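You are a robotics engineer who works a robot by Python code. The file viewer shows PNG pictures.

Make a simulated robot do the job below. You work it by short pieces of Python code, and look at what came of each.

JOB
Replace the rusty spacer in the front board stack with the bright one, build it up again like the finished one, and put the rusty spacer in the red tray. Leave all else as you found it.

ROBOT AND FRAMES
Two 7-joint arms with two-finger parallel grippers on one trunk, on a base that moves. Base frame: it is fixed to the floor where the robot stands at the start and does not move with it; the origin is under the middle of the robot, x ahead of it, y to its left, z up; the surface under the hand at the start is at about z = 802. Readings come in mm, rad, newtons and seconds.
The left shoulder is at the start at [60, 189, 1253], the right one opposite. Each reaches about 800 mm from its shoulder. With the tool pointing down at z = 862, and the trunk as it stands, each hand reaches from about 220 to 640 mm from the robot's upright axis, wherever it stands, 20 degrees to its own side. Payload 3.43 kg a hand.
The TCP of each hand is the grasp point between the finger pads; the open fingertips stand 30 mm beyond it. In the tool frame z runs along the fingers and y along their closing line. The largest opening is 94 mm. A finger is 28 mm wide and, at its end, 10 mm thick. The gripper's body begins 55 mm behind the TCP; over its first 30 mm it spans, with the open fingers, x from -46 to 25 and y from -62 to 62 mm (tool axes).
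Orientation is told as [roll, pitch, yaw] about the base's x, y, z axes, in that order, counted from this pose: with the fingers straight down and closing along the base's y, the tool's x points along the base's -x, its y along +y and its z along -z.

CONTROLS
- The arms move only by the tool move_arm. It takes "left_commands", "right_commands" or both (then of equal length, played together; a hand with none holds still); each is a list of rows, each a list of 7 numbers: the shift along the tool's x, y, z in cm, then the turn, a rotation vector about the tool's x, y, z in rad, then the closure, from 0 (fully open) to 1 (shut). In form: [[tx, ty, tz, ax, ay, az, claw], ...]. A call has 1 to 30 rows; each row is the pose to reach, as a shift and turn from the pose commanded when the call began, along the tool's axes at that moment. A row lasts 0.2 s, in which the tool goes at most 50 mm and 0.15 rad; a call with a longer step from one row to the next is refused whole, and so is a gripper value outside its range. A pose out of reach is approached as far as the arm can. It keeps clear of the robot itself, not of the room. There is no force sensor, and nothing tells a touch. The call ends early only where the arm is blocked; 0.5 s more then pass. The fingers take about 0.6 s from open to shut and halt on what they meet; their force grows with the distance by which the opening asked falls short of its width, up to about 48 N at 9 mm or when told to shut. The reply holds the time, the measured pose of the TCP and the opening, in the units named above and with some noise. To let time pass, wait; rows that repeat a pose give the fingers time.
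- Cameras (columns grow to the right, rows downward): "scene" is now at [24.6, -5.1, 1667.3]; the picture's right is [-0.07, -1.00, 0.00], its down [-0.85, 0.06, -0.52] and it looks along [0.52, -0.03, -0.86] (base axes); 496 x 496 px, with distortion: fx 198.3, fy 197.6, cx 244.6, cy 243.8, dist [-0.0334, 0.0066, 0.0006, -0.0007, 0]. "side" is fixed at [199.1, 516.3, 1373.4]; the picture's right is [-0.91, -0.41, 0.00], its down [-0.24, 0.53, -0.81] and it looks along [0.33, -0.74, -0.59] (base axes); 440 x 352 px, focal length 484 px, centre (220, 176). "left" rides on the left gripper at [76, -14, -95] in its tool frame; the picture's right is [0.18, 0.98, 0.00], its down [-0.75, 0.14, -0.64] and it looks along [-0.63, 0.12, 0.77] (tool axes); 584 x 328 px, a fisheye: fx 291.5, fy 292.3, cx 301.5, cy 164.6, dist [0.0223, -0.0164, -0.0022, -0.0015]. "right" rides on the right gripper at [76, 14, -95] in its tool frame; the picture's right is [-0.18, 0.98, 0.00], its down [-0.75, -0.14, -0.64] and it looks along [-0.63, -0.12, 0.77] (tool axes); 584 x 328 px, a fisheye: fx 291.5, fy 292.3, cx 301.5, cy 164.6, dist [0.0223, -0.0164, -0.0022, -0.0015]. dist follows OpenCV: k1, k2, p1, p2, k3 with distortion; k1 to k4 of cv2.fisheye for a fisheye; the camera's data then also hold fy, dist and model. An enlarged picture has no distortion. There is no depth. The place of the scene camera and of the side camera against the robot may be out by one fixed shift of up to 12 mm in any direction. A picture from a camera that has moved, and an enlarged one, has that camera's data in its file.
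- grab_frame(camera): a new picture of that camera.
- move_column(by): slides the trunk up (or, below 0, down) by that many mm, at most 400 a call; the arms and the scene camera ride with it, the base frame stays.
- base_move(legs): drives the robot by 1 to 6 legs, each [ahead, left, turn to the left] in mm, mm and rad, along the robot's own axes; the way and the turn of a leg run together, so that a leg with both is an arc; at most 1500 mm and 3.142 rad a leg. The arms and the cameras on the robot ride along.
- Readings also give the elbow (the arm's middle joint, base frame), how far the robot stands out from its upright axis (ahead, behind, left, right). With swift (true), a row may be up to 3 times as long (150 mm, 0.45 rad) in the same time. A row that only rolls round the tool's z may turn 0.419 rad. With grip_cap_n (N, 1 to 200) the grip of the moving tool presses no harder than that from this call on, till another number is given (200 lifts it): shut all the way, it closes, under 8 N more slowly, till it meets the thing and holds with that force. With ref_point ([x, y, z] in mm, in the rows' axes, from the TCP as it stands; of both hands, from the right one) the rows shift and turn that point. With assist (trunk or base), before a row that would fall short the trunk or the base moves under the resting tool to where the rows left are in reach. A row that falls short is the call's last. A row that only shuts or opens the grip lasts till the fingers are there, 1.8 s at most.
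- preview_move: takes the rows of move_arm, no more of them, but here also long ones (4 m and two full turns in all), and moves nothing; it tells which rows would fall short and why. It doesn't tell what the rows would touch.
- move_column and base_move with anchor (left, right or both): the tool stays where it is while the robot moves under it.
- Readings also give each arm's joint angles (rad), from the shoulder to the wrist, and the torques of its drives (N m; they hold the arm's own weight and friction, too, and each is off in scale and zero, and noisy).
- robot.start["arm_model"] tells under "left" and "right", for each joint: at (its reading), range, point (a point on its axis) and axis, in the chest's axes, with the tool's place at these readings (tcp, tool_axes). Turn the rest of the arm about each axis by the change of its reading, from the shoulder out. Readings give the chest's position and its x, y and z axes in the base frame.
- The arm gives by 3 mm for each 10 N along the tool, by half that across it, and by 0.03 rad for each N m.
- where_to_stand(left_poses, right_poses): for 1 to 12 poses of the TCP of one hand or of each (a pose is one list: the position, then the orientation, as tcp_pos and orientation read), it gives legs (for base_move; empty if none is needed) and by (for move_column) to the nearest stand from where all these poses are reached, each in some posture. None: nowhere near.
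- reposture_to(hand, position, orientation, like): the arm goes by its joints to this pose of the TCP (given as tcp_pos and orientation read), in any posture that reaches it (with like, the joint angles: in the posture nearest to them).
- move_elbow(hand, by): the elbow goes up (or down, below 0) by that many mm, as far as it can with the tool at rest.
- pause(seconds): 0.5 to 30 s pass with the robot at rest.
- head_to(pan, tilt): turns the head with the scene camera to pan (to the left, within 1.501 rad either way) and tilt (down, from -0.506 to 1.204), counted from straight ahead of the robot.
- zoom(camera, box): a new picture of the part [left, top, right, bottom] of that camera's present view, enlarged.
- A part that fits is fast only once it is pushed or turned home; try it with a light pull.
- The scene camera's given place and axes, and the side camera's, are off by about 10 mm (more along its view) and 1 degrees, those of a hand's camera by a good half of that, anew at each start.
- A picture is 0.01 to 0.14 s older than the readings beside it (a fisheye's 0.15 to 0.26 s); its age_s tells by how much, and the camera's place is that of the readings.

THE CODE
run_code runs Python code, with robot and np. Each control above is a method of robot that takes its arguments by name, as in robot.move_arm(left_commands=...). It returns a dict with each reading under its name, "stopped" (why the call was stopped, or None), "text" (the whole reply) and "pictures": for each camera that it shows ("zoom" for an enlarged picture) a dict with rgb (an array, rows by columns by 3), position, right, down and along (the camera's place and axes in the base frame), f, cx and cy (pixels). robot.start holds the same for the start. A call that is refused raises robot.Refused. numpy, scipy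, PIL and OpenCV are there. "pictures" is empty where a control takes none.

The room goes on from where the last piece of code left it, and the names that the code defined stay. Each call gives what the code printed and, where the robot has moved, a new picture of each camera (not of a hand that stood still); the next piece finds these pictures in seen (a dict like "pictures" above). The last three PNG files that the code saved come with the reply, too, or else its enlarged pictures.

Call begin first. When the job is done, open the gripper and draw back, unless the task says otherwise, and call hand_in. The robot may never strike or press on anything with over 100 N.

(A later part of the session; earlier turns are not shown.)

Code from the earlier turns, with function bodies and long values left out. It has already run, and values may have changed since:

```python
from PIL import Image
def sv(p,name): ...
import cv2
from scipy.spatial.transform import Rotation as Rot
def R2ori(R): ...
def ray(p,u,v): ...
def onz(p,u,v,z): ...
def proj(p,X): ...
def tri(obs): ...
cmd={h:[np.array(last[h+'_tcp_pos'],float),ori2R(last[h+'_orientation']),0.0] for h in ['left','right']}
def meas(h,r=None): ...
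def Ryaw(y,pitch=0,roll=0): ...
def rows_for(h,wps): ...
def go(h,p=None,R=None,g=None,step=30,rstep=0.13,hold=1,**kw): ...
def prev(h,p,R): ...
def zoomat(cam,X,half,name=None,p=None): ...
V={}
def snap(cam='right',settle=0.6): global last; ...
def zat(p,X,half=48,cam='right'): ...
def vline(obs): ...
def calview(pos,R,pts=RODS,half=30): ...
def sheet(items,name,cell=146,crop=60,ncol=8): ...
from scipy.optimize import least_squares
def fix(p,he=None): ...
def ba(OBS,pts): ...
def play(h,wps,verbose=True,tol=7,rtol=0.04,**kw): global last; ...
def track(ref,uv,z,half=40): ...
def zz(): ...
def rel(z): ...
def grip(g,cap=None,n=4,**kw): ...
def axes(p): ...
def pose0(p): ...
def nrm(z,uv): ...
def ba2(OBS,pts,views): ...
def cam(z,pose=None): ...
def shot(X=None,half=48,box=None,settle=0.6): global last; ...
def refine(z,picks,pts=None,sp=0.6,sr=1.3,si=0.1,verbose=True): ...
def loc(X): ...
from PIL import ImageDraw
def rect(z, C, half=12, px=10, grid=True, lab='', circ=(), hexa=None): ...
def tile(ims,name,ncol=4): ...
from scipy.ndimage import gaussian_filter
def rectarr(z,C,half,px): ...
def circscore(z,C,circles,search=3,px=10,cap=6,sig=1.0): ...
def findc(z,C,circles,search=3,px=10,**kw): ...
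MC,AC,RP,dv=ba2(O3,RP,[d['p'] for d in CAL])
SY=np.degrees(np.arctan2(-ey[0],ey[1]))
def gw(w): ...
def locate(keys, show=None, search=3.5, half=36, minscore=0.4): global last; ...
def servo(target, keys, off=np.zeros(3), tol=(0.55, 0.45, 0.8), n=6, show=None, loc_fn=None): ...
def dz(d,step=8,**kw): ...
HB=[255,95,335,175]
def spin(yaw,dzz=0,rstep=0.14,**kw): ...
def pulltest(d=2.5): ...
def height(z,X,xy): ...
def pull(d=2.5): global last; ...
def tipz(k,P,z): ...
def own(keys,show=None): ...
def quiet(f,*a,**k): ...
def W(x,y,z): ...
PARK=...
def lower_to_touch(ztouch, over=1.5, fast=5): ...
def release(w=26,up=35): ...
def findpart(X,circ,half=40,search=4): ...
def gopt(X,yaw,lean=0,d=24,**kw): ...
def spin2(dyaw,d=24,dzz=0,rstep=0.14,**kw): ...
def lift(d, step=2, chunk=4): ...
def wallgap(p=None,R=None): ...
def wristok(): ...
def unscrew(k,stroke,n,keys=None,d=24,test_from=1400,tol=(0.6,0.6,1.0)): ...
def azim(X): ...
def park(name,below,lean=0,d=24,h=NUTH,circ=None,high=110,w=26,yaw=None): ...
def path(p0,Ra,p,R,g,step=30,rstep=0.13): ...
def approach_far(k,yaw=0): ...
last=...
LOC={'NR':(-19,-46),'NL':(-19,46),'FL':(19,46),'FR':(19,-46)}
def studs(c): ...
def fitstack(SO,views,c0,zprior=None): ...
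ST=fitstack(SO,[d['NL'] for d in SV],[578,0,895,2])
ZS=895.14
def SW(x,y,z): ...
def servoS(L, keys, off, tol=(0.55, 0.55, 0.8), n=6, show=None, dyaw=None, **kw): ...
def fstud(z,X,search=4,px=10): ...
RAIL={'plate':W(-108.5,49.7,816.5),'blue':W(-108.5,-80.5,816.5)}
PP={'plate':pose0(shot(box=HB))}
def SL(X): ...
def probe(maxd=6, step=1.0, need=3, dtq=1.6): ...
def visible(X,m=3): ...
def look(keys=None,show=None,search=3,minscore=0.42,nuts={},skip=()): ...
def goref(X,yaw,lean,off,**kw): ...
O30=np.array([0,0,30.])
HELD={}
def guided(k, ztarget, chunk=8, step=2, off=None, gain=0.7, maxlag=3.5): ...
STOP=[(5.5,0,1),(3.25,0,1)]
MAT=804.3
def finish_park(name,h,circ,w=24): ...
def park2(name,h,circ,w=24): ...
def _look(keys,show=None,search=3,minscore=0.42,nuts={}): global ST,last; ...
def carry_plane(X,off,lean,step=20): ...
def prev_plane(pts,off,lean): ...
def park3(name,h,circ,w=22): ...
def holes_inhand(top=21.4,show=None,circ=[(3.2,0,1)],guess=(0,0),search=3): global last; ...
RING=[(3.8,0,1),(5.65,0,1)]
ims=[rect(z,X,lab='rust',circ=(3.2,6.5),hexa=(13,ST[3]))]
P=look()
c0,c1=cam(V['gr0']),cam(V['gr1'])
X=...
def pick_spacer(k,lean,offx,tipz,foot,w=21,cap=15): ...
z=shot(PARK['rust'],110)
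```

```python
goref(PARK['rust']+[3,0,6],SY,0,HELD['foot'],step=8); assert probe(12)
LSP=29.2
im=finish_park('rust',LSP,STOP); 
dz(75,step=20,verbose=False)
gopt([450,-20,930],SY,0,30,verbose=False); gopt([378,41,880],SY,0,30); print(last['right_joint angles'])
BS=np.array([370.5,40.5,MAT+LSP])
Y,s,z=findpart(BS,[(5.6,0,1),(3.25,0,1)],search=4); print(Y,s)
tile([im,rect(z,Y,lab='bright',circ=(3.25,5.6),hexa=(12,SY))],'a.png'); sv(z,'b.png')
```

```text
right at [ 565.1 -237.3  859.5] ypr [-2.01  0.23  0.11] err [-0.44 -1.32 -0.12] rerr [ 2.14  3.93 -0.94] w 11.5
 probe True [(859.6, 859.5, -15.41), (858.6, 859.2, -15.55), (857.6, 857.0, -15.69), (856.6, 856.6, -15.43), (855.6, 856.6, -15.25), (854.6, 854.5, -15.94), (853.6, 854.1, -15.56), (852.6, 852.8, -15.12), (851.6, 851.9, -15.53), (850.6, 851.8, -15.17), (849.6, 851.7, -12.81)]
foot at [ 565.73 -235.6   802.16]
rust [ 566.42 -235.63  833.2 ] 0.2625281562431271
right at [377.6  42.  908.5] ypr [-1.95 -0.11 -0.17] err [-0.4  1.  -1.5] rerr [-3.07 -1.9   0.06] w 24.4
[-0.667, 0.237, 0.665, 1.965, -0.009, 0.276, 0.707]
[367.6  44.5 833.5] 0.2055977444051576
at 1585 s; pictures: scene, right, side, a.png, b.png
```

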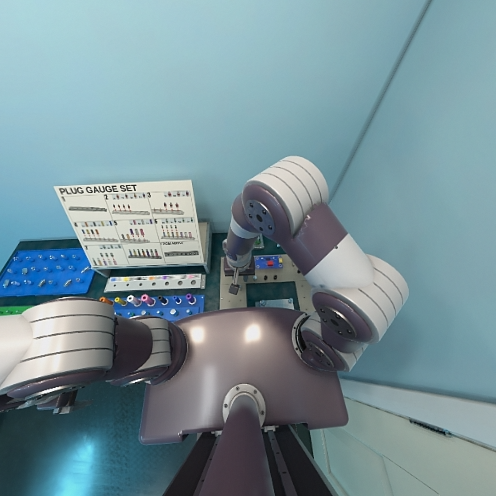

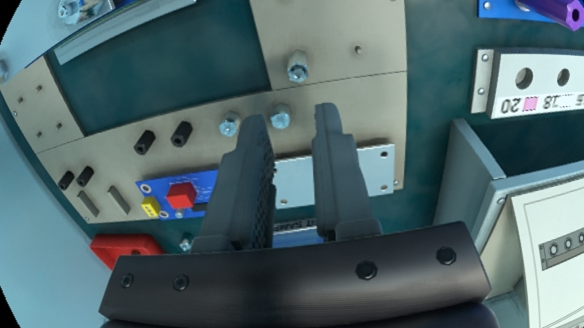

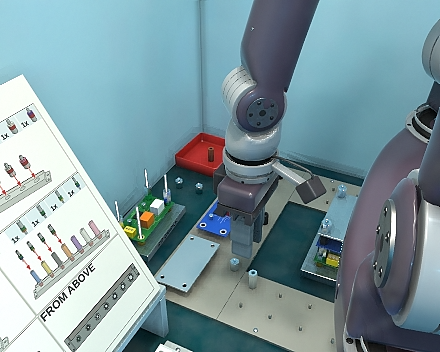

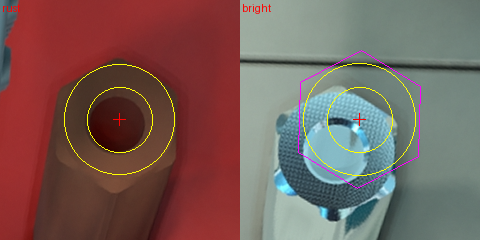

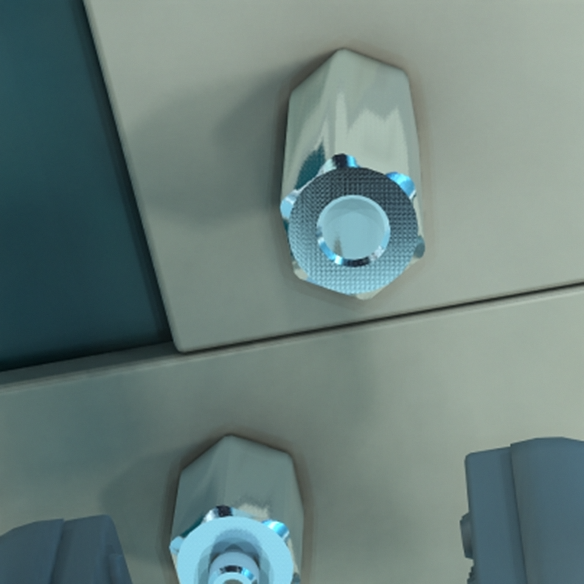

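```python
def pick_ground(name,h,circ,yaw,lean,offx,tiph,w=22,cap=15,capc=6,minscore=0.3,show='a.png',move=True):
    # fingertip centre goes offx beyond the part's axis, tiph over its foot
    X=PARK[name]; u=Rot.from_euler('z',yaw,degrees=True).as_matrix()@[offx,0,0]; ims=[]
    grip(gw(w),n=3,verbose=False)
    def see(search=3):
        z=shot(X+[0,0,h],40); Y,s=findc(z,X+[0,0,h],circ,search=search,cap=capc); X[:2]=Y[:2]
        ims.append(rect(z,Y,half=12,px=10,circ=[c[0] for c in circ],lab=f'{name} {s:.2f}'))
        if s<=minscore: tile(ims[-4:],show); raise RuntimeError(f'not seen {s}')
        return pose0(z)
    for hh,tol in [(h+8,(1,0.8,1.5)),(tiph,(0.7,0.5,0.8))]:
        if hh==h+8: goref(X+u+[0,0,hh+14],yaw,lean,O30,verbose=False); dz(-14,step=7,verbose=False)
        else: dz(-(h+8-tiph)+0.5,step=5,verbose=False)
        for it in range(6):
            P=see(4 if it==0 else 3); e=X+u+[0,0,hh]-(P[0]+P[1]@O30)
            if np.all(np.abs(e)<tol) or it==5: break
            assert np.linalg.norm(e)<8,e
            go('right',cmd['right'][0]+e*(1 if it==0 else 0.8),verbose=False,hold=2,step=4)
        print(' at',X,'err',e,it)
    ft=P[1].T@(X-P[0]); tile(ims[-4:],show)
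    h0=shot(box=HB,settle=0); grip(1.0,cap=cap,n=7); h1=shot(box=HB)
    ft[1]=0; HELD.update(foot=ft,lean=lean,h=h,R0=P[1]); print('foot in hand',ft); return h0,h1
PARK['bright']=np.array([364.3,47,MAT]); BTOP=[(5.8,0,1),(3.25,0,1)]
print(prev('right',[364,47,853],Ryaw(SY)))
h0,h1=pick_ground('bright',LSP,BTOP,SY,0,0,19,w=21); sv(h1,'b.png')
```

```text
every row is in reach
 at [364.38  45.2  804.3 ] err [ 0.05 -0.04  0.54] 1
 at [365.02  46.23 804.3 ] err [ 0.45 -0.28  0.02] 0
right at [365.2  46.9 853.5] ypr [-1.95  0.   -0.17] err [-0.06  1.14  0.5 ] rerr [-3.    0.1   0.06] w 11.6
foot in hand [-0.45  0.   48.98]
at 1595 s; pictures: scene, right, side, a.png, b.png
```

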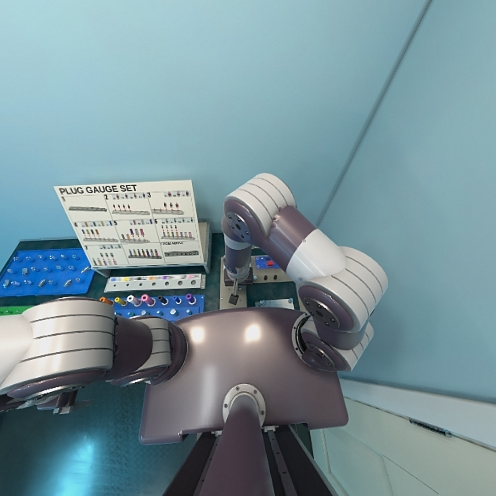

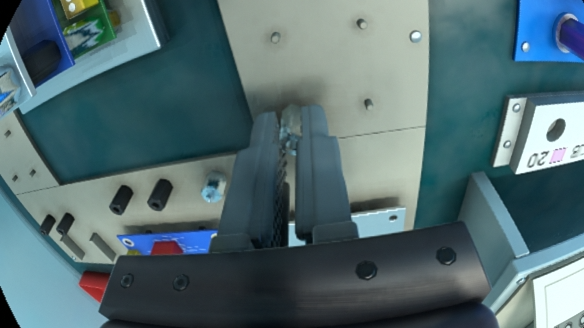

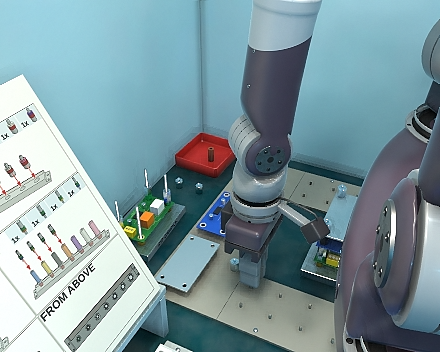

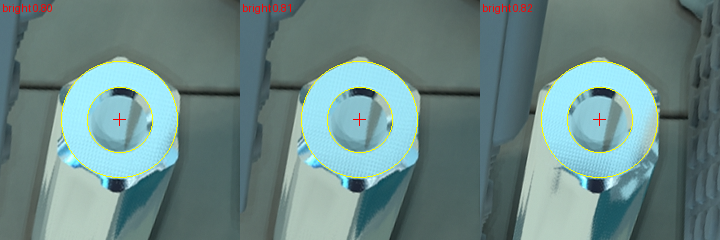

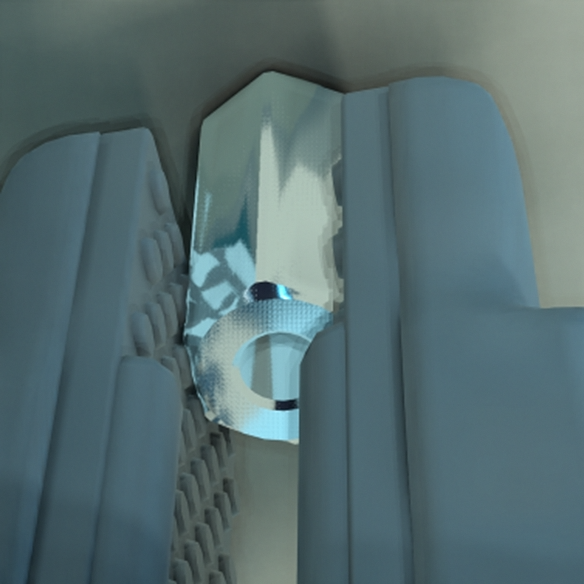

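```python
def held_overlay(af=12,k=None,P=None,box=[250,70,340,160],hexh=None):
    z=shot(box=box); p,R=P or pose0(z); q=cam(z,(p,R)); im=Image.fromarray(z['rgb']); d=ImageDraw.Draw(im)
    F=p+R@HELD['foot']; Rl=R@Ryaw(0,-HELD['lean']).T
    a=np.radians(np.arange(7)*60); r=af/np.sqrt(3)
    for hh in (0,hexh or HELD['h']):
        pts=F+np.stack([r*np.cos(a),r*np.sin(a),np.full(7,hh)],1)@Rl.T; d.line([tuple(x) for x in proj(q,pts)],fill=(255,0,255))
    if k:
        t=np.linspace(0,2*np.pi,25); S_=studs(ST)[k]
        for rr,dd in [(1.5,0),(2.5,-2),(2.5,-15)]: d.line([tuple(x) for x in proj(q,S_+np.stack([rr*np.cos(t),rr*np.sin(t),np.full(25,dd)],1))],fill=(255,255,0))
    return im
lift(15,step=2,chunk=5); dz(70,step=20,verbose=False)
goref(SW(-19,46,925),ST[3],0,HELD['foot'],step=25,verbose=False); goref(SW(-19,46,908),ST[3],0,HELD['foot'],step=6,verbose=False)
P,e=servoS((-19,46,907),None,HELD['foot'],tol=(0.8,0.8,1.5),show='a.png')
held_overlay(k='NL',P=P).save('b.png')
dz(-9,step=3,verbose=False)
P,e=servoS((-19,46,897.5),None,HELD['foot'],tol=(0.5,0.5,1.0))
sv(zoomat('side',SW(-19,46,895),30),'c.png')
```

```text
look [558.15  45.42 957.11] yaw 1.28 ST [578.56   0.65 895.14   1.51] [('NR', 0.82), ('FR', 0.78)] res 0.01
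 look [557.58  46.05 956.07] yaw 1.31 ST [578.31  -0.25 895.14   1.42] [('NR', 0.82), ('FR', 0.76)] res 0.02
servo err [ 0.23 -0.63 -0.09] yaw 0.00 after 1
 look [558.11  45.15 946.72] yaw 1.23 ST [578.35  -0.14 895.14   1.4 ] [('NR', 0.81), ('FR', 0.77)] res 0.01
servo err [-0.22  0.37 -0.24] yaw 0.00 after 0
at 1608 s; pictures: scene, right, side, a.png, b.png, c.png
```

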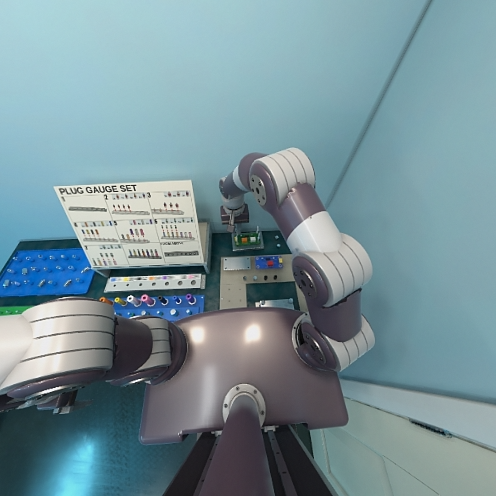

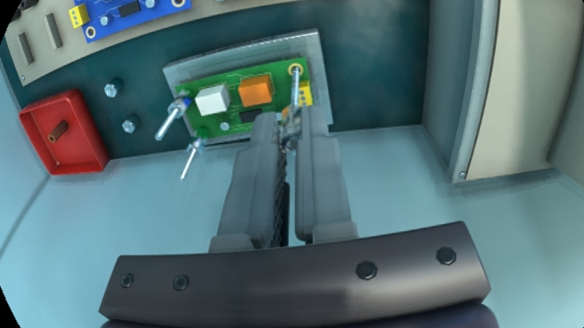

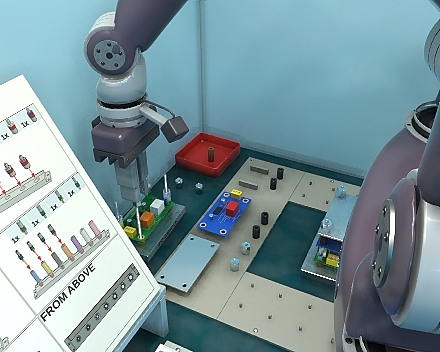

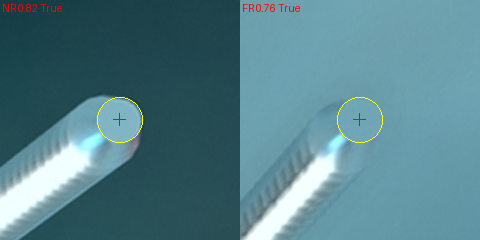

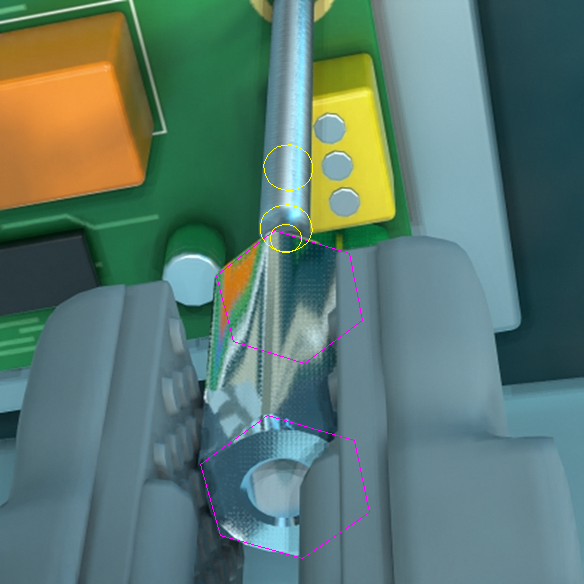

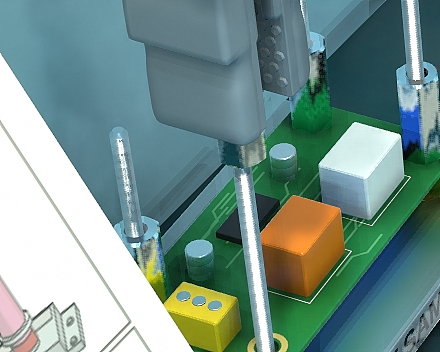

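```python
def enter(total=8,step=2):
    z0=last['right_tcp_pos'][2]; c0=cmd['right'][0][2]; t0=None; log=[]
    for i in range(int(total/step)):
        dz(-step,step=1,verbose=False,hold=1); lag=(last['right_tcp_pos'][2]-z0)-(cmd['right'][0][2]-c0); log.append((round(float(lag),1),last['right_joint torques'][1]))
        if lag>3.2: print('enter',log); dz(step*(i+1),step=2,verbose=False); raise RuntimeError('did not enter')
    print(' enter',log)
enter()
guided('NL',834,chunk=8,step=2)
assert probe(10); P=look(); print('foot',SL(P[0]+P[1]@HELD['foot']))
held_overlay(P=P).save('b.png')
sv(zoomat('side',SW(-19,46,850),30),'c.png')
```

```text
enter [(0.1, -15.41), (0.0, -14.94), (1.3, -13.61), (3.2, -12.64)]
Traceback (most recent call last):
  File "code95", line 8, in <module>
    enter()
    ~~~~~^^
  File "code95", line 6, in enter
    if lag>3.2: print('enter',log); dz(step*(i+1),step=2,verbose=False); raise RuntimeError('did not enter')
                                                                         ^^^^^^^^^^^^^^^^^^^^^^^^^^^^^^^^^^^
RuntimeError: did not enter
at 1612 s; pictures: scene, side
```

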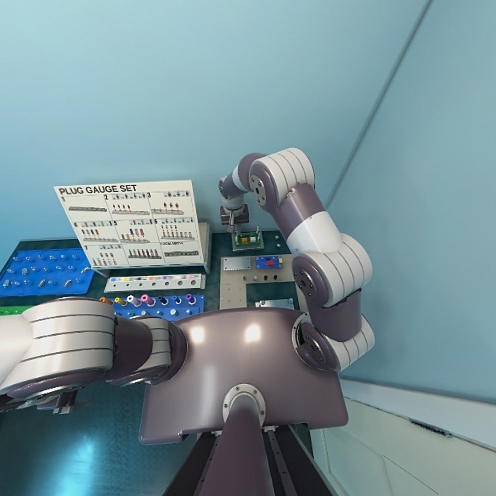

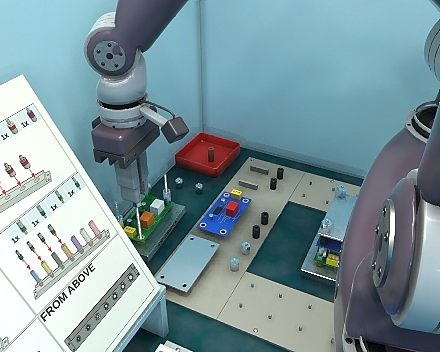

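```python
P=look(); print(SL(P[0]+P[1]@HELD['foot'])); ims=[held_overlay(k='NL',P=P)]
for i in range(4):
    dz(-1.5,step=1,verbose=False,hold=2); P=quiet(look); print(round(cmd['right'][0][2],1),last['right_tcp_pos'],SL(P[0]+P[1]@HELD['foot']),last['right_joint torques'][:4])
ims.append(held_overlay(k='NL',P=P)); tile([i.crop((150,100,450,584)) for i in ims],'a.png')
sv(zoomat('side',SW(-19,46,895),18),'c.png')
```

```text
look [557.45  46.29 946.41] yaw 1.30 ST [578.5    0.37 895.14   1.38] [('NR', 0.8), ('FR', 0.74)] res 0.02
[-19.53  46.25 897.44]
945.3 [558.5, 47.0, 945.3] [-18.19  47.01 896.36] [-1.01, -15.2, -8.64, -4.03]
943.8 [557.7, 46.9, 944.7] [-19.15  46.47 895.76] [-0.94, -15.0, -8.62, -3.97]
942.3 [556.7, 44.8, 943.3] [-20.02  46.31 894.39] [-1.16, -15.13, -8.37, -3.94]
940.8 [558.0, 46.9, 942.6] [-18.97  46.71 893.18] [-2.01, -14.23, -7.54, -3.51]
at 1620 s; pictures: scene, right, side, a.png, c.png
```

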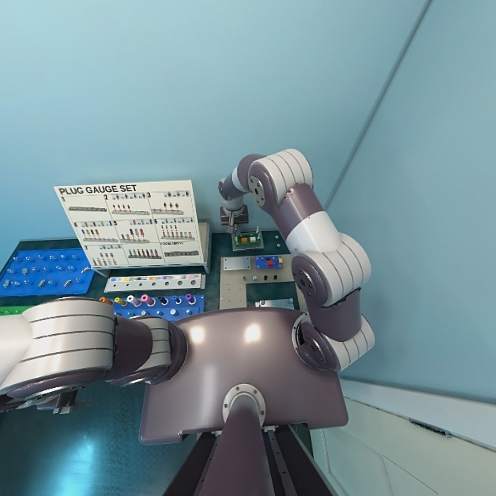

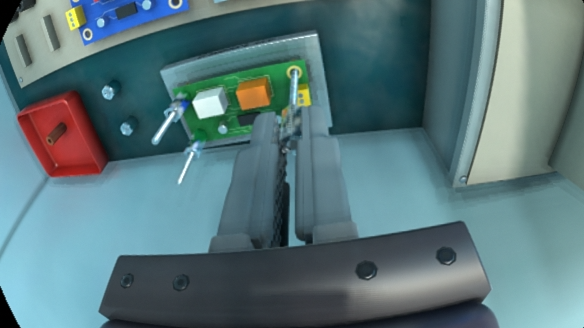

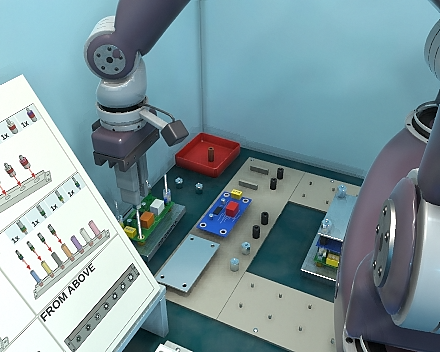

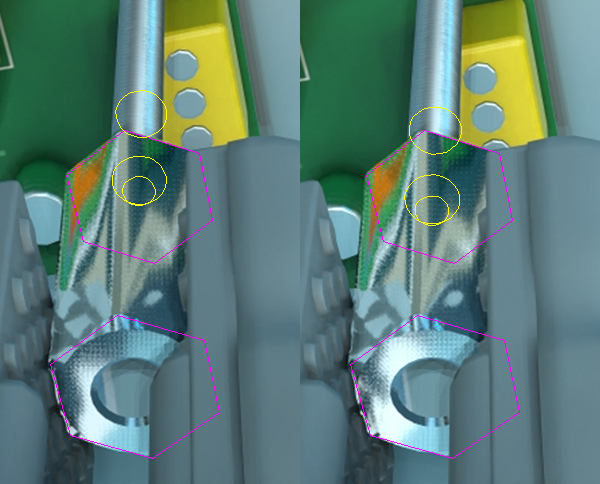

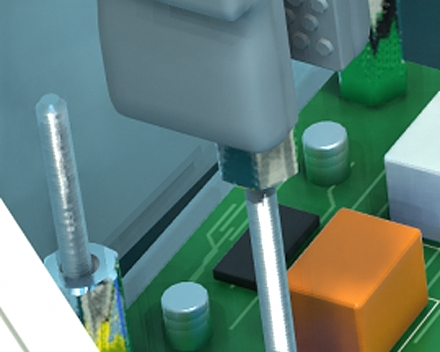

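```python
def seat_on(k,zgoal,off=None,pre=2.2,n=14,**kw):
    # work the held part down past the taper under a light load
    off=HELD['foot'] if off is None else off; a,b=LOC[k] if isinstance(k,str) else k; log=[]; zprev=None; stall=0
    for it in range(n):
        P=quiet(look,**kw); F=P[0]+P[1]@off; e=SW(a,b,zgoal)-F
        lag=P[0][2]-cmd['right'][0][2]-ZB[0]
        log.append((tuple(np.round(SL(F)-[a,b,0],1).tolist()),round(float(lag),1)))
        if F[2]<zgoal+0.5: print(' seat_on',log); return True
        stall=stall+1 if (zprev is not None and zprev-F[2]<0.5 and lag>1.0) else 0; zprev=F[2]
        lat=np.where(np.abs(e[:2])>0.15,np.clip(e[:2]*1.1,-1,1),0)
        d=-float(np.clip(pre-lag,-1,1.8))
        p,R,g=cmd['right']; p=p+[lat[0],lat[1],d]
        if stall>=2:
            rr=min(0.6+0.3*stall,1.6); w=[(p+[rr*np.cos(t),rr*np.sin(t),0],R,g) for t in np.arange(8)*np.pi/4]+[(p,R,g)]*2
            play('right',w,verbose=False); log.append('wiggle')
        else: go('right',p,step=1.2,verbose=False,hold=2)
    print(' seat_on FAILED',log); return False
ZB=[0.3]
print(seat_on('NL',888))
```

```text
seat_on [((-0.0, 0.8, 893.2), 1.1), ((-0.1, 0.8, 893.4), 2.3), ((-0.3, 0.6, 893.4), 2.2), 'wiggle', ((0.6, -0.8, 890.5), -0.7), ((0.4, -0.5, 889.0), -0.4), ((0.4, -0.3, 887.0), -0.6)]
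True
at 1629 s; pictures: scene, right, side, 2373_zoom.png, 2376_zoom.png, 2377_zoom.png
```

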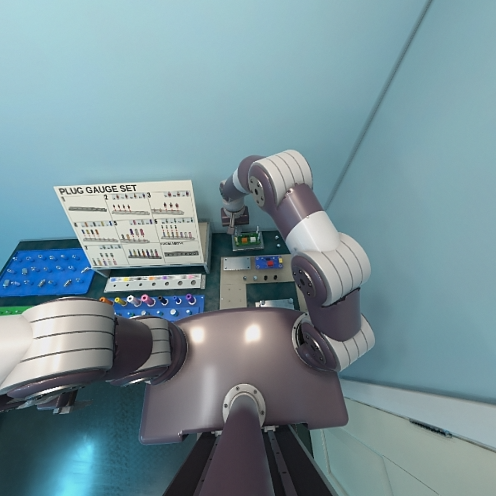

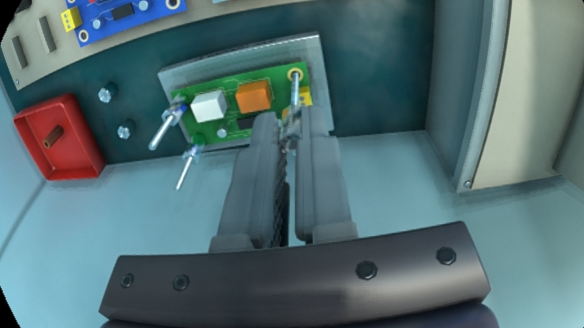

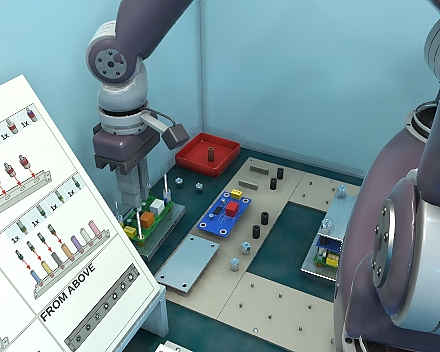

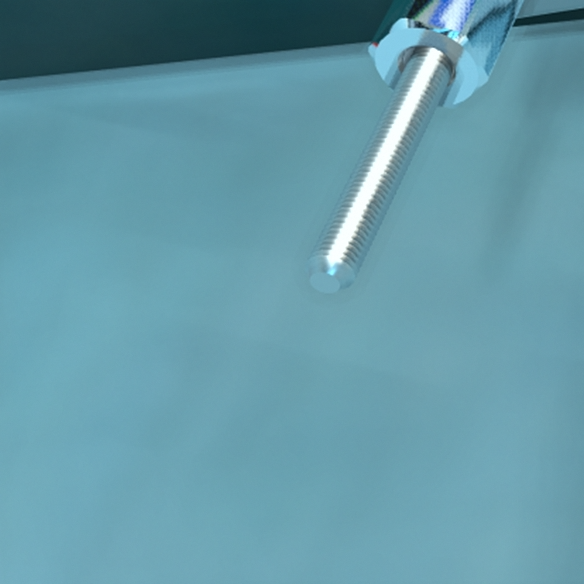

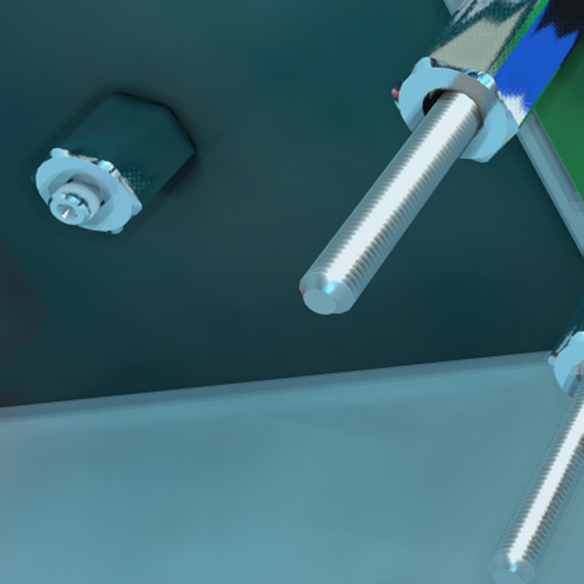

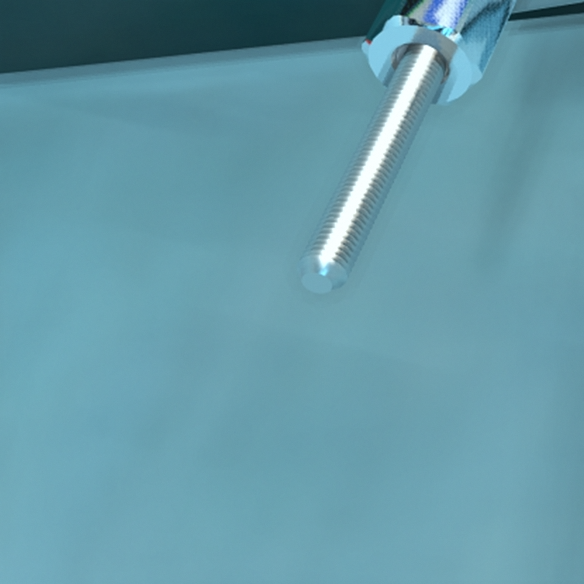

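```python
guided('NL',833,chunk=7,step=2)
assert probe(9); P=look(); F=SL(P[0]+P[1]@HELD['foot']); print('foot',F)
held_overlay(P=P).save('b.png')
sv(zoomat('side',SW(-19,46,850),30),'c.png')
```

```text
guided [(0.4, -0.3, 886.9), (0.2, -0.1, 879.7), (0.6, 0.2, 873.9), (0.4, -0.1, 867.4), (0.6, -0.4, 860.1), (0.5, -0.7, 852.6), (0.7, -0.6, 845.5), (0.4, 0.3, 839.0), (0.6, -0.5, 832.4)] ST [578.43   0.28 895.14   1.29]
 probe True [(881.3, 879.7, -12.65), (880.3, 879.4, -12.66), (879.3, 879.0, -12.57), (878.3, 878.7, -12.41), (877.3, 878.9, -12.1), (876.3, 877.6, -11.69), (875.3, 877.6, -10.98), (874.3, 877.6, -10.99)]
 look [557.93  45.45 877.6 ] yaw 1.23 ST [578.28   0.35 895.14   1.29] [('NR', 0.69)] res 0.00
foot [-18.54  45.34 828.62]
at 1649 s; pictures: scene, right, side, b.png, c.png
```

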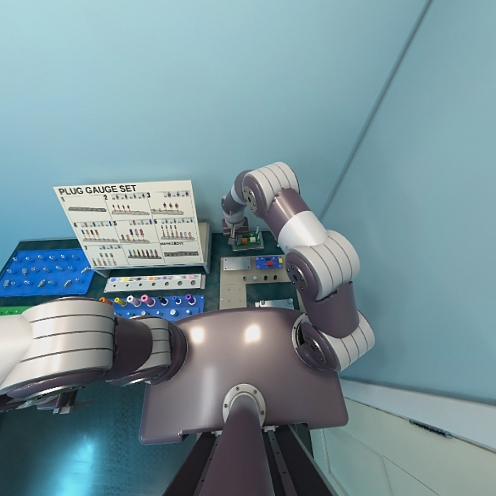

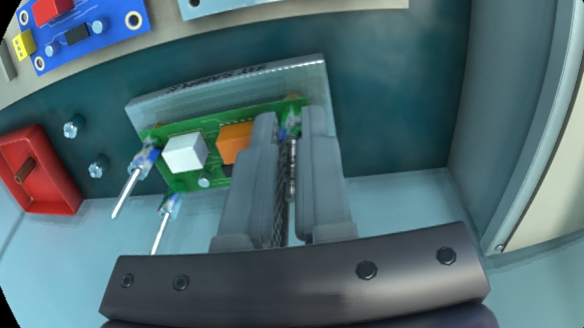

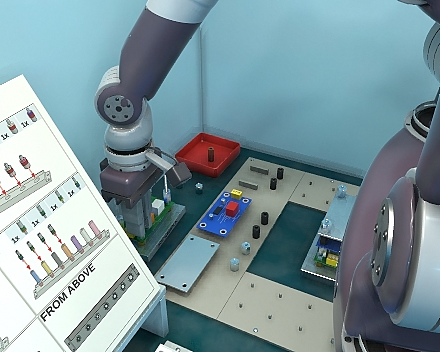

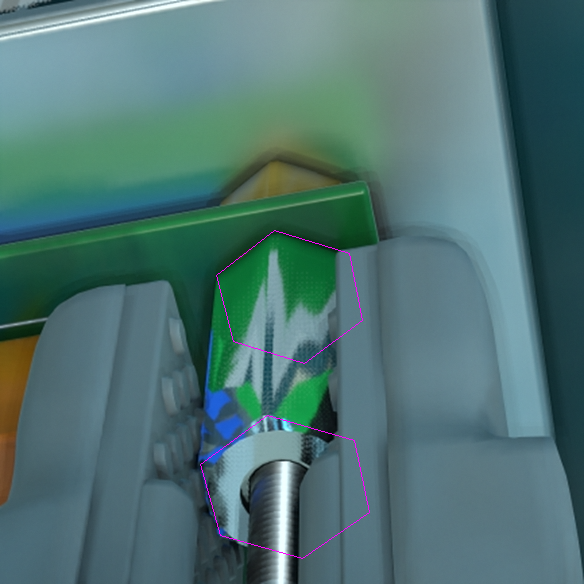

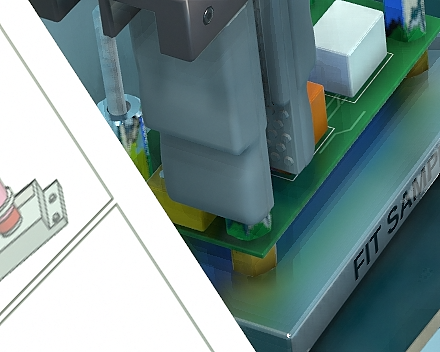

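```python
dz(2.8,step=1.5,verbose=False); release(19,up=70)
gopt([540,5,935],ST[3],0,22,g=0,verbose=False); P=look(); ims=[]
for k in ['NL','NR','FL','FR']:
    X=SW(*LOC[k],858.6); z=shot(X,36,settle=0); z['pose']=P; ims.append(rect(z,X,lab=k,circ=(5.8,),hexa=(12,ST[3])))
tile(ims,'b.png')
def see_board(B,circ,show=None,search=3):
    # B=[x,y,ztop,yaw]; returns updated B and the hand pose
    global last
    last=robot.pause(seconds=0.6); H=studs(B); obs=[]; ims=[]
    for k in H:
        if not visible(H[k],m=1): continue
        z=shot(H[k],36,settle=0); X,s=findc(z,H[k],circ,search=search); ims.append(rect(z,X,half=8,px=15,circ=[c[0] for c in circ],lab=f'{k} {s:.2f}'))
        if s>0.55: obs.append((k,nrm(z,proj(cam(z),X)[0])))
    if show: tile(ims,show)
    assert len(obs)>=2
    p0,R0_=pose0(z)
    def res(x):
        d=x[:6]; S_=studs(B+[x[6],x[7],x[9],x[8]]); R=Rot.from_rotvec(d[3:]/1000).as_matrix()@R0_; r=[]
        for k,n in obs:
            c=AC.T@(R.T@(S_[k]-p0-d[:3])-MC); r+=list((c[:2]/c[2]-n)*c[2]/0.12)
        return np.r_[r,d[:3]/0.6,d[3:]/1.3,x[6:8]/3,x[8]/3,x[9]/0.5]
    s=least_squares(res,np.zeros(10)); x=s.x; B=B+[x[6],x[7],0,x[8]]
    print(' board',B,'dz %.2f'%x[9],len(obs),'res %.2f'%(np.abs(s.fun[:2*len(obs)]).max()*.12))
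    return B,(p0+x[:3]-[0,0,x[9]],Rot.from_rotvec(x[3:6]/1000).as_matrix()@R0_)
def pick_board(B,circ,top=21.0):
    off=np.array([0,0,top]); grip(gw(68),n=3,verbose=False)
    goref(B[:3]+[0,0,110],B[3]+90,0,off,verbose=False); goref(B[:3]+[0,0,35],B[3]+90,0,off,step=20,verbose=False)
    for hh,tol in [(33,(1,1,2)),(0,(0.5,0.7,0.8))]:
        if hh==0: dz(-32.3,step=6,verbose=False)
        for it in range(6):
            B,P=see_board(B,circ,'a.png',search=4 if hh else 3); e=B[:3]+[0,0,hh]-(P[0]+P[1]@off); ey=B[3]+90-np.degrees(R2ori(P[1])[2])
            if (np.all(np.abs(e)<tol) and abs(ey)<0.4) or it==5: break
            assert np.linalg.norm(e)<9 and abs(ey)<5
            go('right',cmd['right'][0]+e*(1 if it==0 else 0.8),Rot.from_euler('z',ey if abs(ey)>0.3 else 0,degrees=True).as_matrix()@cmd['right'][1],verbose=False,hold=2,step=4)
        print(' err',e,ey)
    grip(1.0,cap=20,n=7); return B
BB=np.array([464.9,-79.5,819.0,SY])
gopt([500,-40,935],SY+45,0,22,verbose=False)
BB=pick_board(BB,RING)
lift(8,step=2); dz(60,step=15,verbose=False)
xh,Q=holes_inhand(top=21,circ=RING,show='c.png')
```

```text
look [539.21   5.18 956.83] yaw 1.59 ST [578.22  -0.08 895.14   2.08] [('NR', 0.84), ('FR', 0.8), ('NL', 0.83), ('FL', 0.52)] res 0.04
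 board [463.75 -78.96 819.    -1.93] dz 0.07 4 res 0.03
 err [-0.31  0.57 -1.89] 0.026436204325989365
 board [464.38 -78.04 819.    -2.  ] dz 0.21 4 res 0.03
 board [464.84 -78.92 819.    -2.  ] dz 0.26 4 res 0.04
 err [-0.34 -0.09 -0.11] 0.025462573842304437
right at [466.5 -80.3 840.1] ypr [88.01  0.29  0.17] err [ 1.85 -1.78  0.08] rerr [-4.89  3.17 -0.74] w 55.0
 in hand [ 0.5   0.09 20.34  6.62 -4.1  -0.09] res 0.02 [0.98, 0.99, 0.99, 0.92]
at 1676 s; pictures: scene, right, side, b.png, a.png, c.png
```

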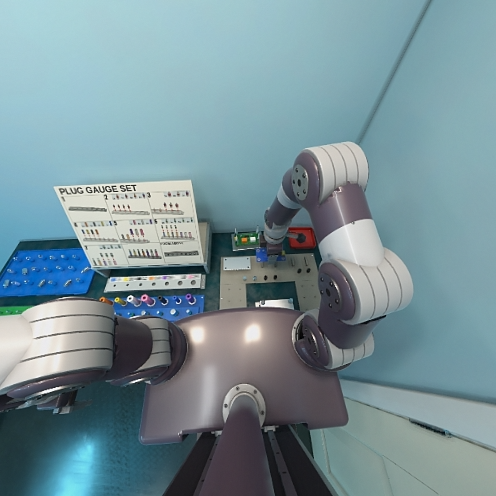

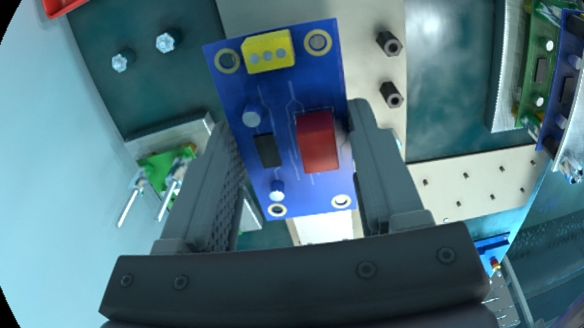

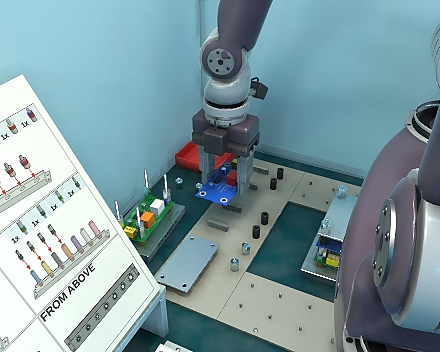

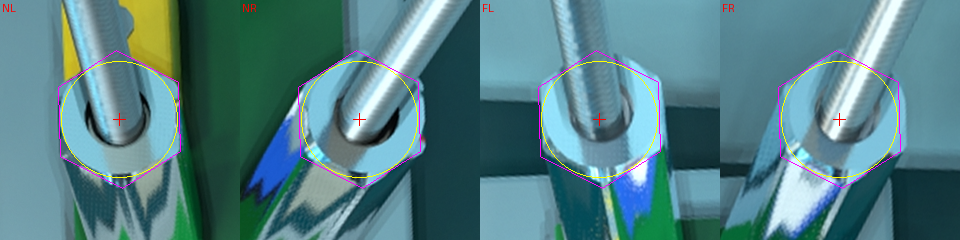

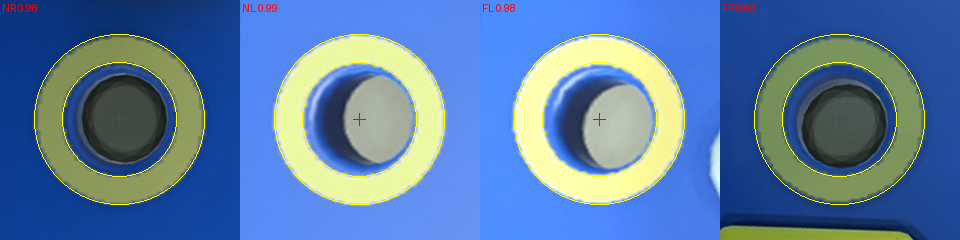

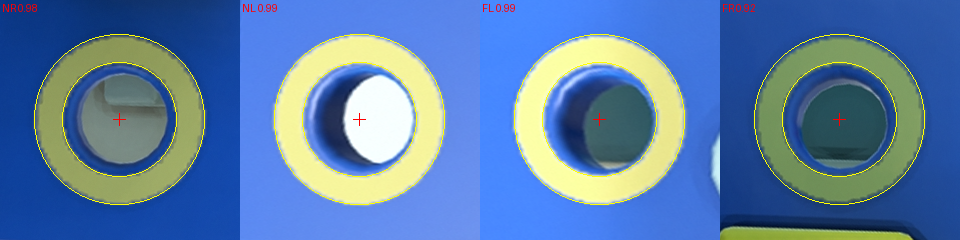

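```python
BT=2.5
HELD.update(foot=xh[:3]+[0,0,BT],lean=0,xh=xh); print(HELD['foot'])
goref(SW(-25,0,950),ST[3]+90,0,HELD['foot'],verbose=False); goref(SW(-1,0,950),ST[3]+90,0,HELD['foot'],step=6)
P=look(['NR','FR'],'a.png')
z=shot(box=[190,0,400,150]); z['pose']=P; sv(z,'b.png')
FEAT={'bN':(-42,-67.5,816.6),'bF':(42,-67.5,816.6),'gN':(-27.5,-55,829.4),'gF':(27.5,-55,829.4)}
ims=[]
for n,L in FEAT.items():
    X=SW(*L); z=shot(X,36,settle=0); z['pose']=P; ims.append(rect(z,X,lab=n))
tile(ims,'c.png')
```

```text
[ 0.5   0.09 22.84]
right at [577.1  -0.7 972.1] ypr [91.85 -0.11  0.11] err [-0.19 -1.09 -0.74] rerr [ 1.93  2.07 -4.14] w 55.0
 look [577.07  -0.36 972.74] yaw 91.87 ST [578.31   0.39 895.14   1.92] [('NR', 0.54), ('FR', 0.51)] res 0.04
at 1681 s; pictures: scene, right, side, a.png, b.png, c.png
```

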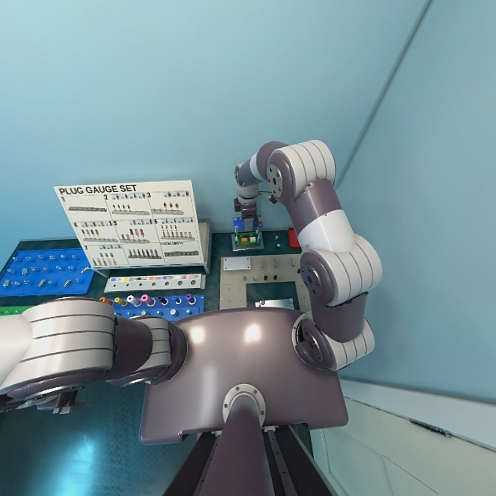

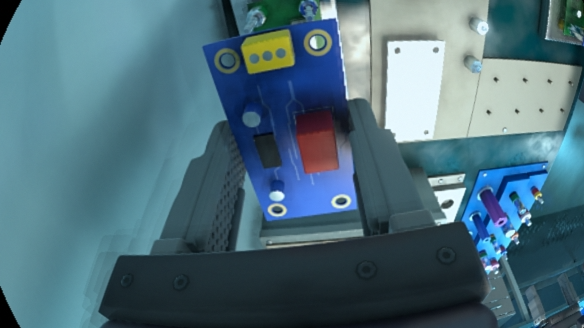

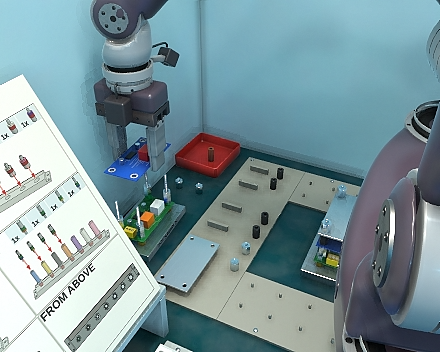

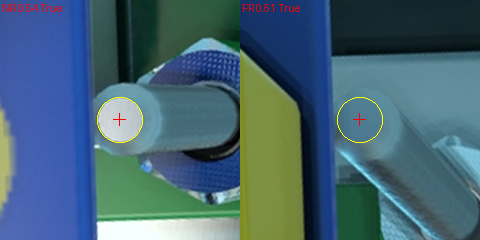

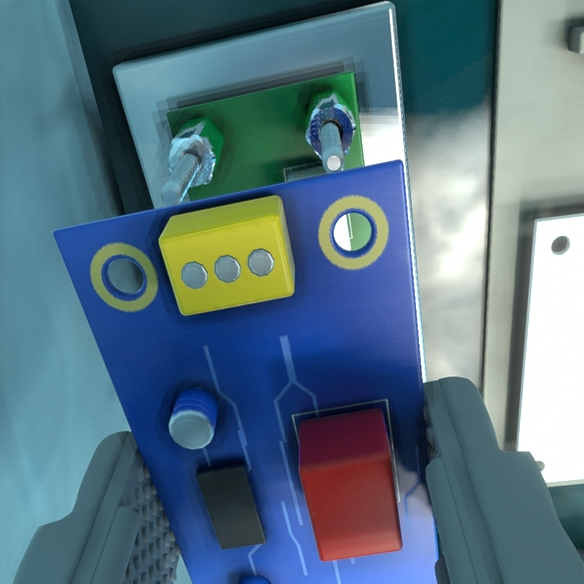

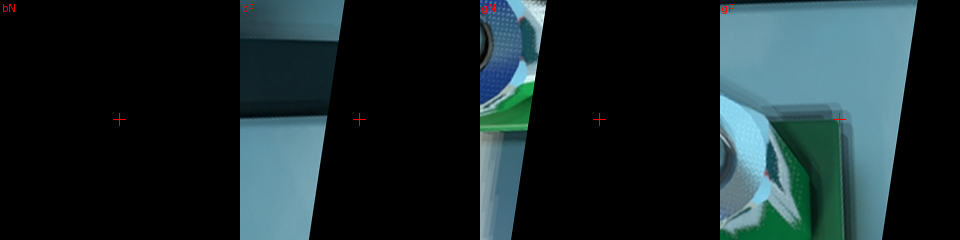

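```python
ST[3]=2.05
WB=[200,0,370,130]
def wide(): 
    return shot(box=WB,settle=0)
def capture(feats,P,half=6):
    z=wide(); z['pose']=P; T_={}
    for n,L in feats.items(): T_[n]=(np.array(L,float),rectarr(z,SW(*L),half,8),half)
    return T_,z
def edges(a):
    g=gaussian_filter(a,(1.2,1.2,0)); gi,gj=np.gradient(g,axis=(0,1)); return np.sqrt(np.sqrt(gi**2+gj**2).mean(-1)).astype(np.float32)
def lookT(T_,show=None,search=4):
    global last,ST
    last=robot.pause(seconds=0.6); z=wide(); obs=[]; ims=[]
    for n,(L,t,half) in T_.items():
        X0=SW(*L); a=rectarr(z,X0,half+search,8); m=cv2.matchTemplate(edges(a),edges(t),cv2.TM_CCOEFF_NORMED); _,s,_,(j,i)=cv2.minMaxLoc(m); di=dj=0
        if 0<i<m.shape[0]-1 and 0<j<m.shape[1]-1:
            di=(m[i+1,j]-m[i-1,j])/(2*(2*s-m[i+1,j]-m[i-1,j])); dj=(m[i,j+1]-m[i,j-1])/(2*(2*s-m[i,j+1]-m[i,j-1]))
        X=X0-np.array([i+di-search*8,j+dj-search*8,0])/8; ims.append(rect(z,X,half=8,px=15,lab=f'{n} {s:.2f}'))
        if s>0.55: obs.append((n,L,nrm(z,proj(cam(z),X)[0]),s))
    if show: tile(ims,show)
    assert len(obs)>=2,'marks not seen'
    p0,R0_=pose0(z)
    while True:
        def res(x):
            d=x[:6]; c4=ST+[x[6],x[7],0,x[8]]; Rz=Rot.from_euler('z',c4[3],degrees=True).as_matrix(); R=Rot.from_rotvec(d[3:]/1000).as_matrix()@R0_; r=[]
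            for n,L,nn,s in obs:
                c=AC.T@(R.T@(Rz@L+[c4[0],c4[1],0]-p0-d[:3])-MC); r+=list((c[:2]/c[2]-nn)*c[2]/0.15)
            return np.r_[r,d[:3]/0.6,d[3:]/1.3,x[6:8]/0.7,x[8]/0.3]
        s=least_squares(res,np.zeros(9)); x=s.x; rr=np.abs(s.fun[:2*len(obs)]).reshape(-1,2).max(1)*.15
        if rr.max()<0.45 or len(obs)==2: break
        obs.pop(int(rr.argmax()))
    ST=ST+[x[6],x[7],0,x[8]]; pose=(p0+x[:3],Rot.from_rotvec(x[3:6]/1000).as_matrix()@R0_)
    print(' lookT',pose[0],'yaw %.2f'%np.degrees(R2ori(pose[1])[2]),'ST',ST,[(o[0],round(float(o[3]),2)) for o in obs],'res %.2f'%rr.max())
    return pose
P=look(['NR','FR']); print(ST); ST[3]=2.05
TT,z=capture(FEAT,P)
tile([rect(z,SW(*L),half=8,px=15,lab=n) for n,L in FEAT.items()],'a.png')
lookT(TT)
dz(-42,step=7); P=lookT(TT,'b.png'); print(SL(P[0]+P[1]@HELD['foot']))
```

```text
look [577.06  -0.16 972.77] yaw 91.87 ST [578.33   0.58 895.14   1.91] [('NR', 0.55), ('FR', 0.53)] res 0.04
[578.33   0.58 895.14   1.91]
 lookT [576.52  -0.43 973.19] yaw 91.93 ST [579.17   1.15 895.14   0.88] [('bN', 0.99), ('bF', 0.98), ('gF', 0.98)] res 0.34
right at [576.8   1.4 929.6] ypr [91.85 -0.11  0.11] err [-0.49  1.01 -1.24] rerr [ 1.93  2.07 -4.14] w 55.0
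 lookT [576.41   1.6  931.35] yaw 91.85 ST [579.27   0.89 895.14   1.8 ] [('bN', 0.82), ('bF', 0.9), ('gN', 0.7), ('gF', 0.76)] res 0.25
[ -2.98   0.34 908.51]
at 1684 s; pictures: scene, right, side, a.png, b.png
```

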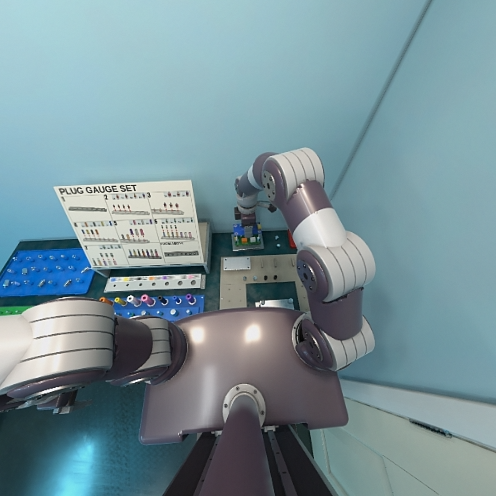

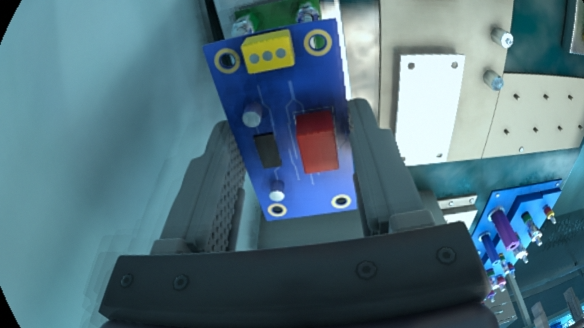

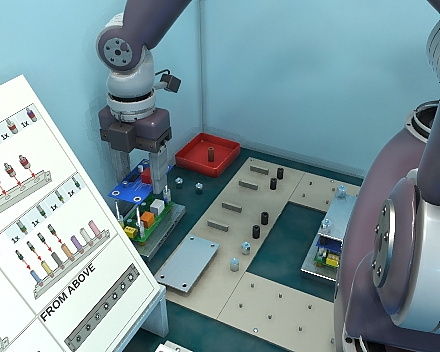

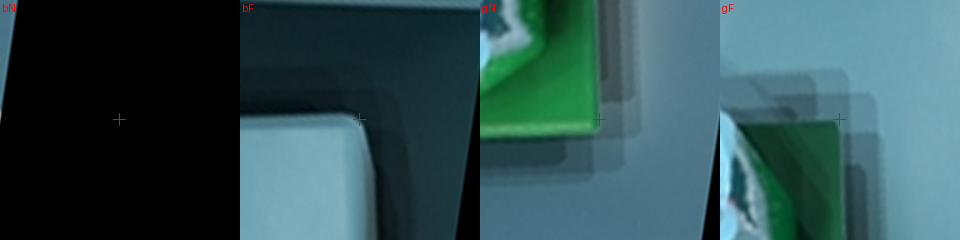

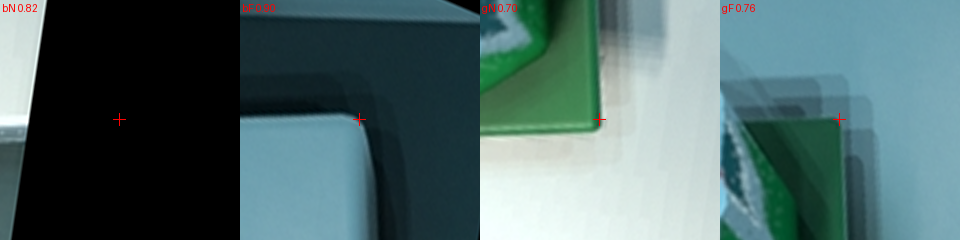

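```python
TT.pop('bN'); ST=np.array([578.33,0.5,ZS,2.05])
def servoT(L,off,T_,tol,n=6,dyaw=90,show=None):
    for it in range(n+1):
        P=lookT(T_,show); e=SW(*L)-(P[0]+P[1]@off); ey=ST[3]+dyaw-np.degrees(R2ori(P[1])[2])
        if (np.all(np.abs(e)<tol) and abs(ey)<0.25) or it==n: break
        assert np.linalg.norm(e)<8 and abs(ey)<3,(e,ey)
        go('right',cmd['right'][0]+e*(1 if it==0 else 0.8),Rot.from_euler('z',ey if abs(ey)>0.2 else 0,degrees=True).as_matrix()@cmd['right'][1],verbose=False,hold=2,step=3)
    print('servo err',e,'yaw %.2f'%ey,'after',it); return P,e
def through(P,name):
    ims=[]
    for k in ['NR','FR','NL','FL']:
        X=studs(ST)[k]; z=shot(X,30,settle=0); z['pose']=P; ims.append(rect(z,X,half=6,px=20,circ=(1.5,),lab=k))
    tile(ims,name)
P,e=servoT((0,0,906),HELD['foot'],TT,(0.7,0.7,1.5))
dz(-8,step=3,verbose=False)
P,e=servoT((0,0,897.3),HELD['foot'],TT,(0.45,0.45,0.7),show='a.png')
through(P,'b.png'); sv(zoomat('side',SW(0,0,895),40),'c.png')
```

```text
lookT [576.21   1.37 930.77] yaw 91.91 ST [578.78   0.56 895.14   2.09] [('bF', 0.9), ('gN', 0.7), ('gF', 0.76)] res 0.08
 lookT [579.17   0.22 928.93] yaw 91.85 ST [578.92   0.6  895.14   1.97] [('bF', 0.9), ('gN', 0.77), ('gF', 0.76)] res 0.11
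 lookT [579.12   0.95 929.18] yaw 91.85 ST [578.21   0.38 895.14   2.03] [('bF', 0.92), ('gN', 0.68), ('gF', 0.75)] res 0.10
 lookT [579.18   0.3  928.04] yaw 91.90 ST [578.75   0.57 895.14   2.  ] [('bF', 0.91), ('gN', 0.76), ('gF', 0.76)] res 0.12
 lookT [578.96   1.12 929.34] yaw 91.84 ST [578.8    0.33 895.14   2.06] [('bF', 0.92), ('gN', 0.69), ('gF', 0.75)] res 0.10
servo err [-0.08 -0.33 -0.49] yaw 0.21 after 4
 lookT [578.88   1.13 922.15] yaw 91.85 ST [578.62   0.16 895.14   2.05] [('bF', 0.9), ('gN', 0.67), ('gF', 0.7)] res 0.09
 lookT [579.39   0.51 919.01] yaw 92.35 ST [578.42   0.52 895.14   2.12] [('bF', 0.9), ('gN', 0.66), ('gF', 0.68)] res 0.14
 lookT [577.51   0.52 920.83] yaw 92.33 ST [578.04   0.56 895.14   2.08] [('bF', 0.9), ('gN', 0.67), ('gF', 0.7)] res 0.08
 lookT [577.14   1.65 919.76] yaw 91.81 ST [578.01   0.41 895.14   2.03] [('bF', 0.89), ('gN', 0.67), ('gF', 0.68)] res 0.10
 lookT [577.95   1.46 919.91] yaw 91.81 ST [578.2    0.25 895.14   2.01] [('bF', 0.9), ('gN', 0.68), ('gF', 0.69)] res 0.08
 lookT [578.66   1.78 919.86] yaw 92.30 ST [578.19   0.56 895.14   2.04] [('bF', 0.9), ('gN', 0.66), ('gF', 0.69)] res 0.12
 lookT [577.86   0.75 920.4 ] yaw 91.79 ST [578.25   0.84 895.14   2.03] [('bF', 0.9), ('gN', 0.68), ('gF', 0.71)] res 0.11
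servo err [ 0.52  0.65 -0.26] yaw 0.24 after 6
at 1699 s; pictures: scene, right, side, a.png, b.png, c.png
```

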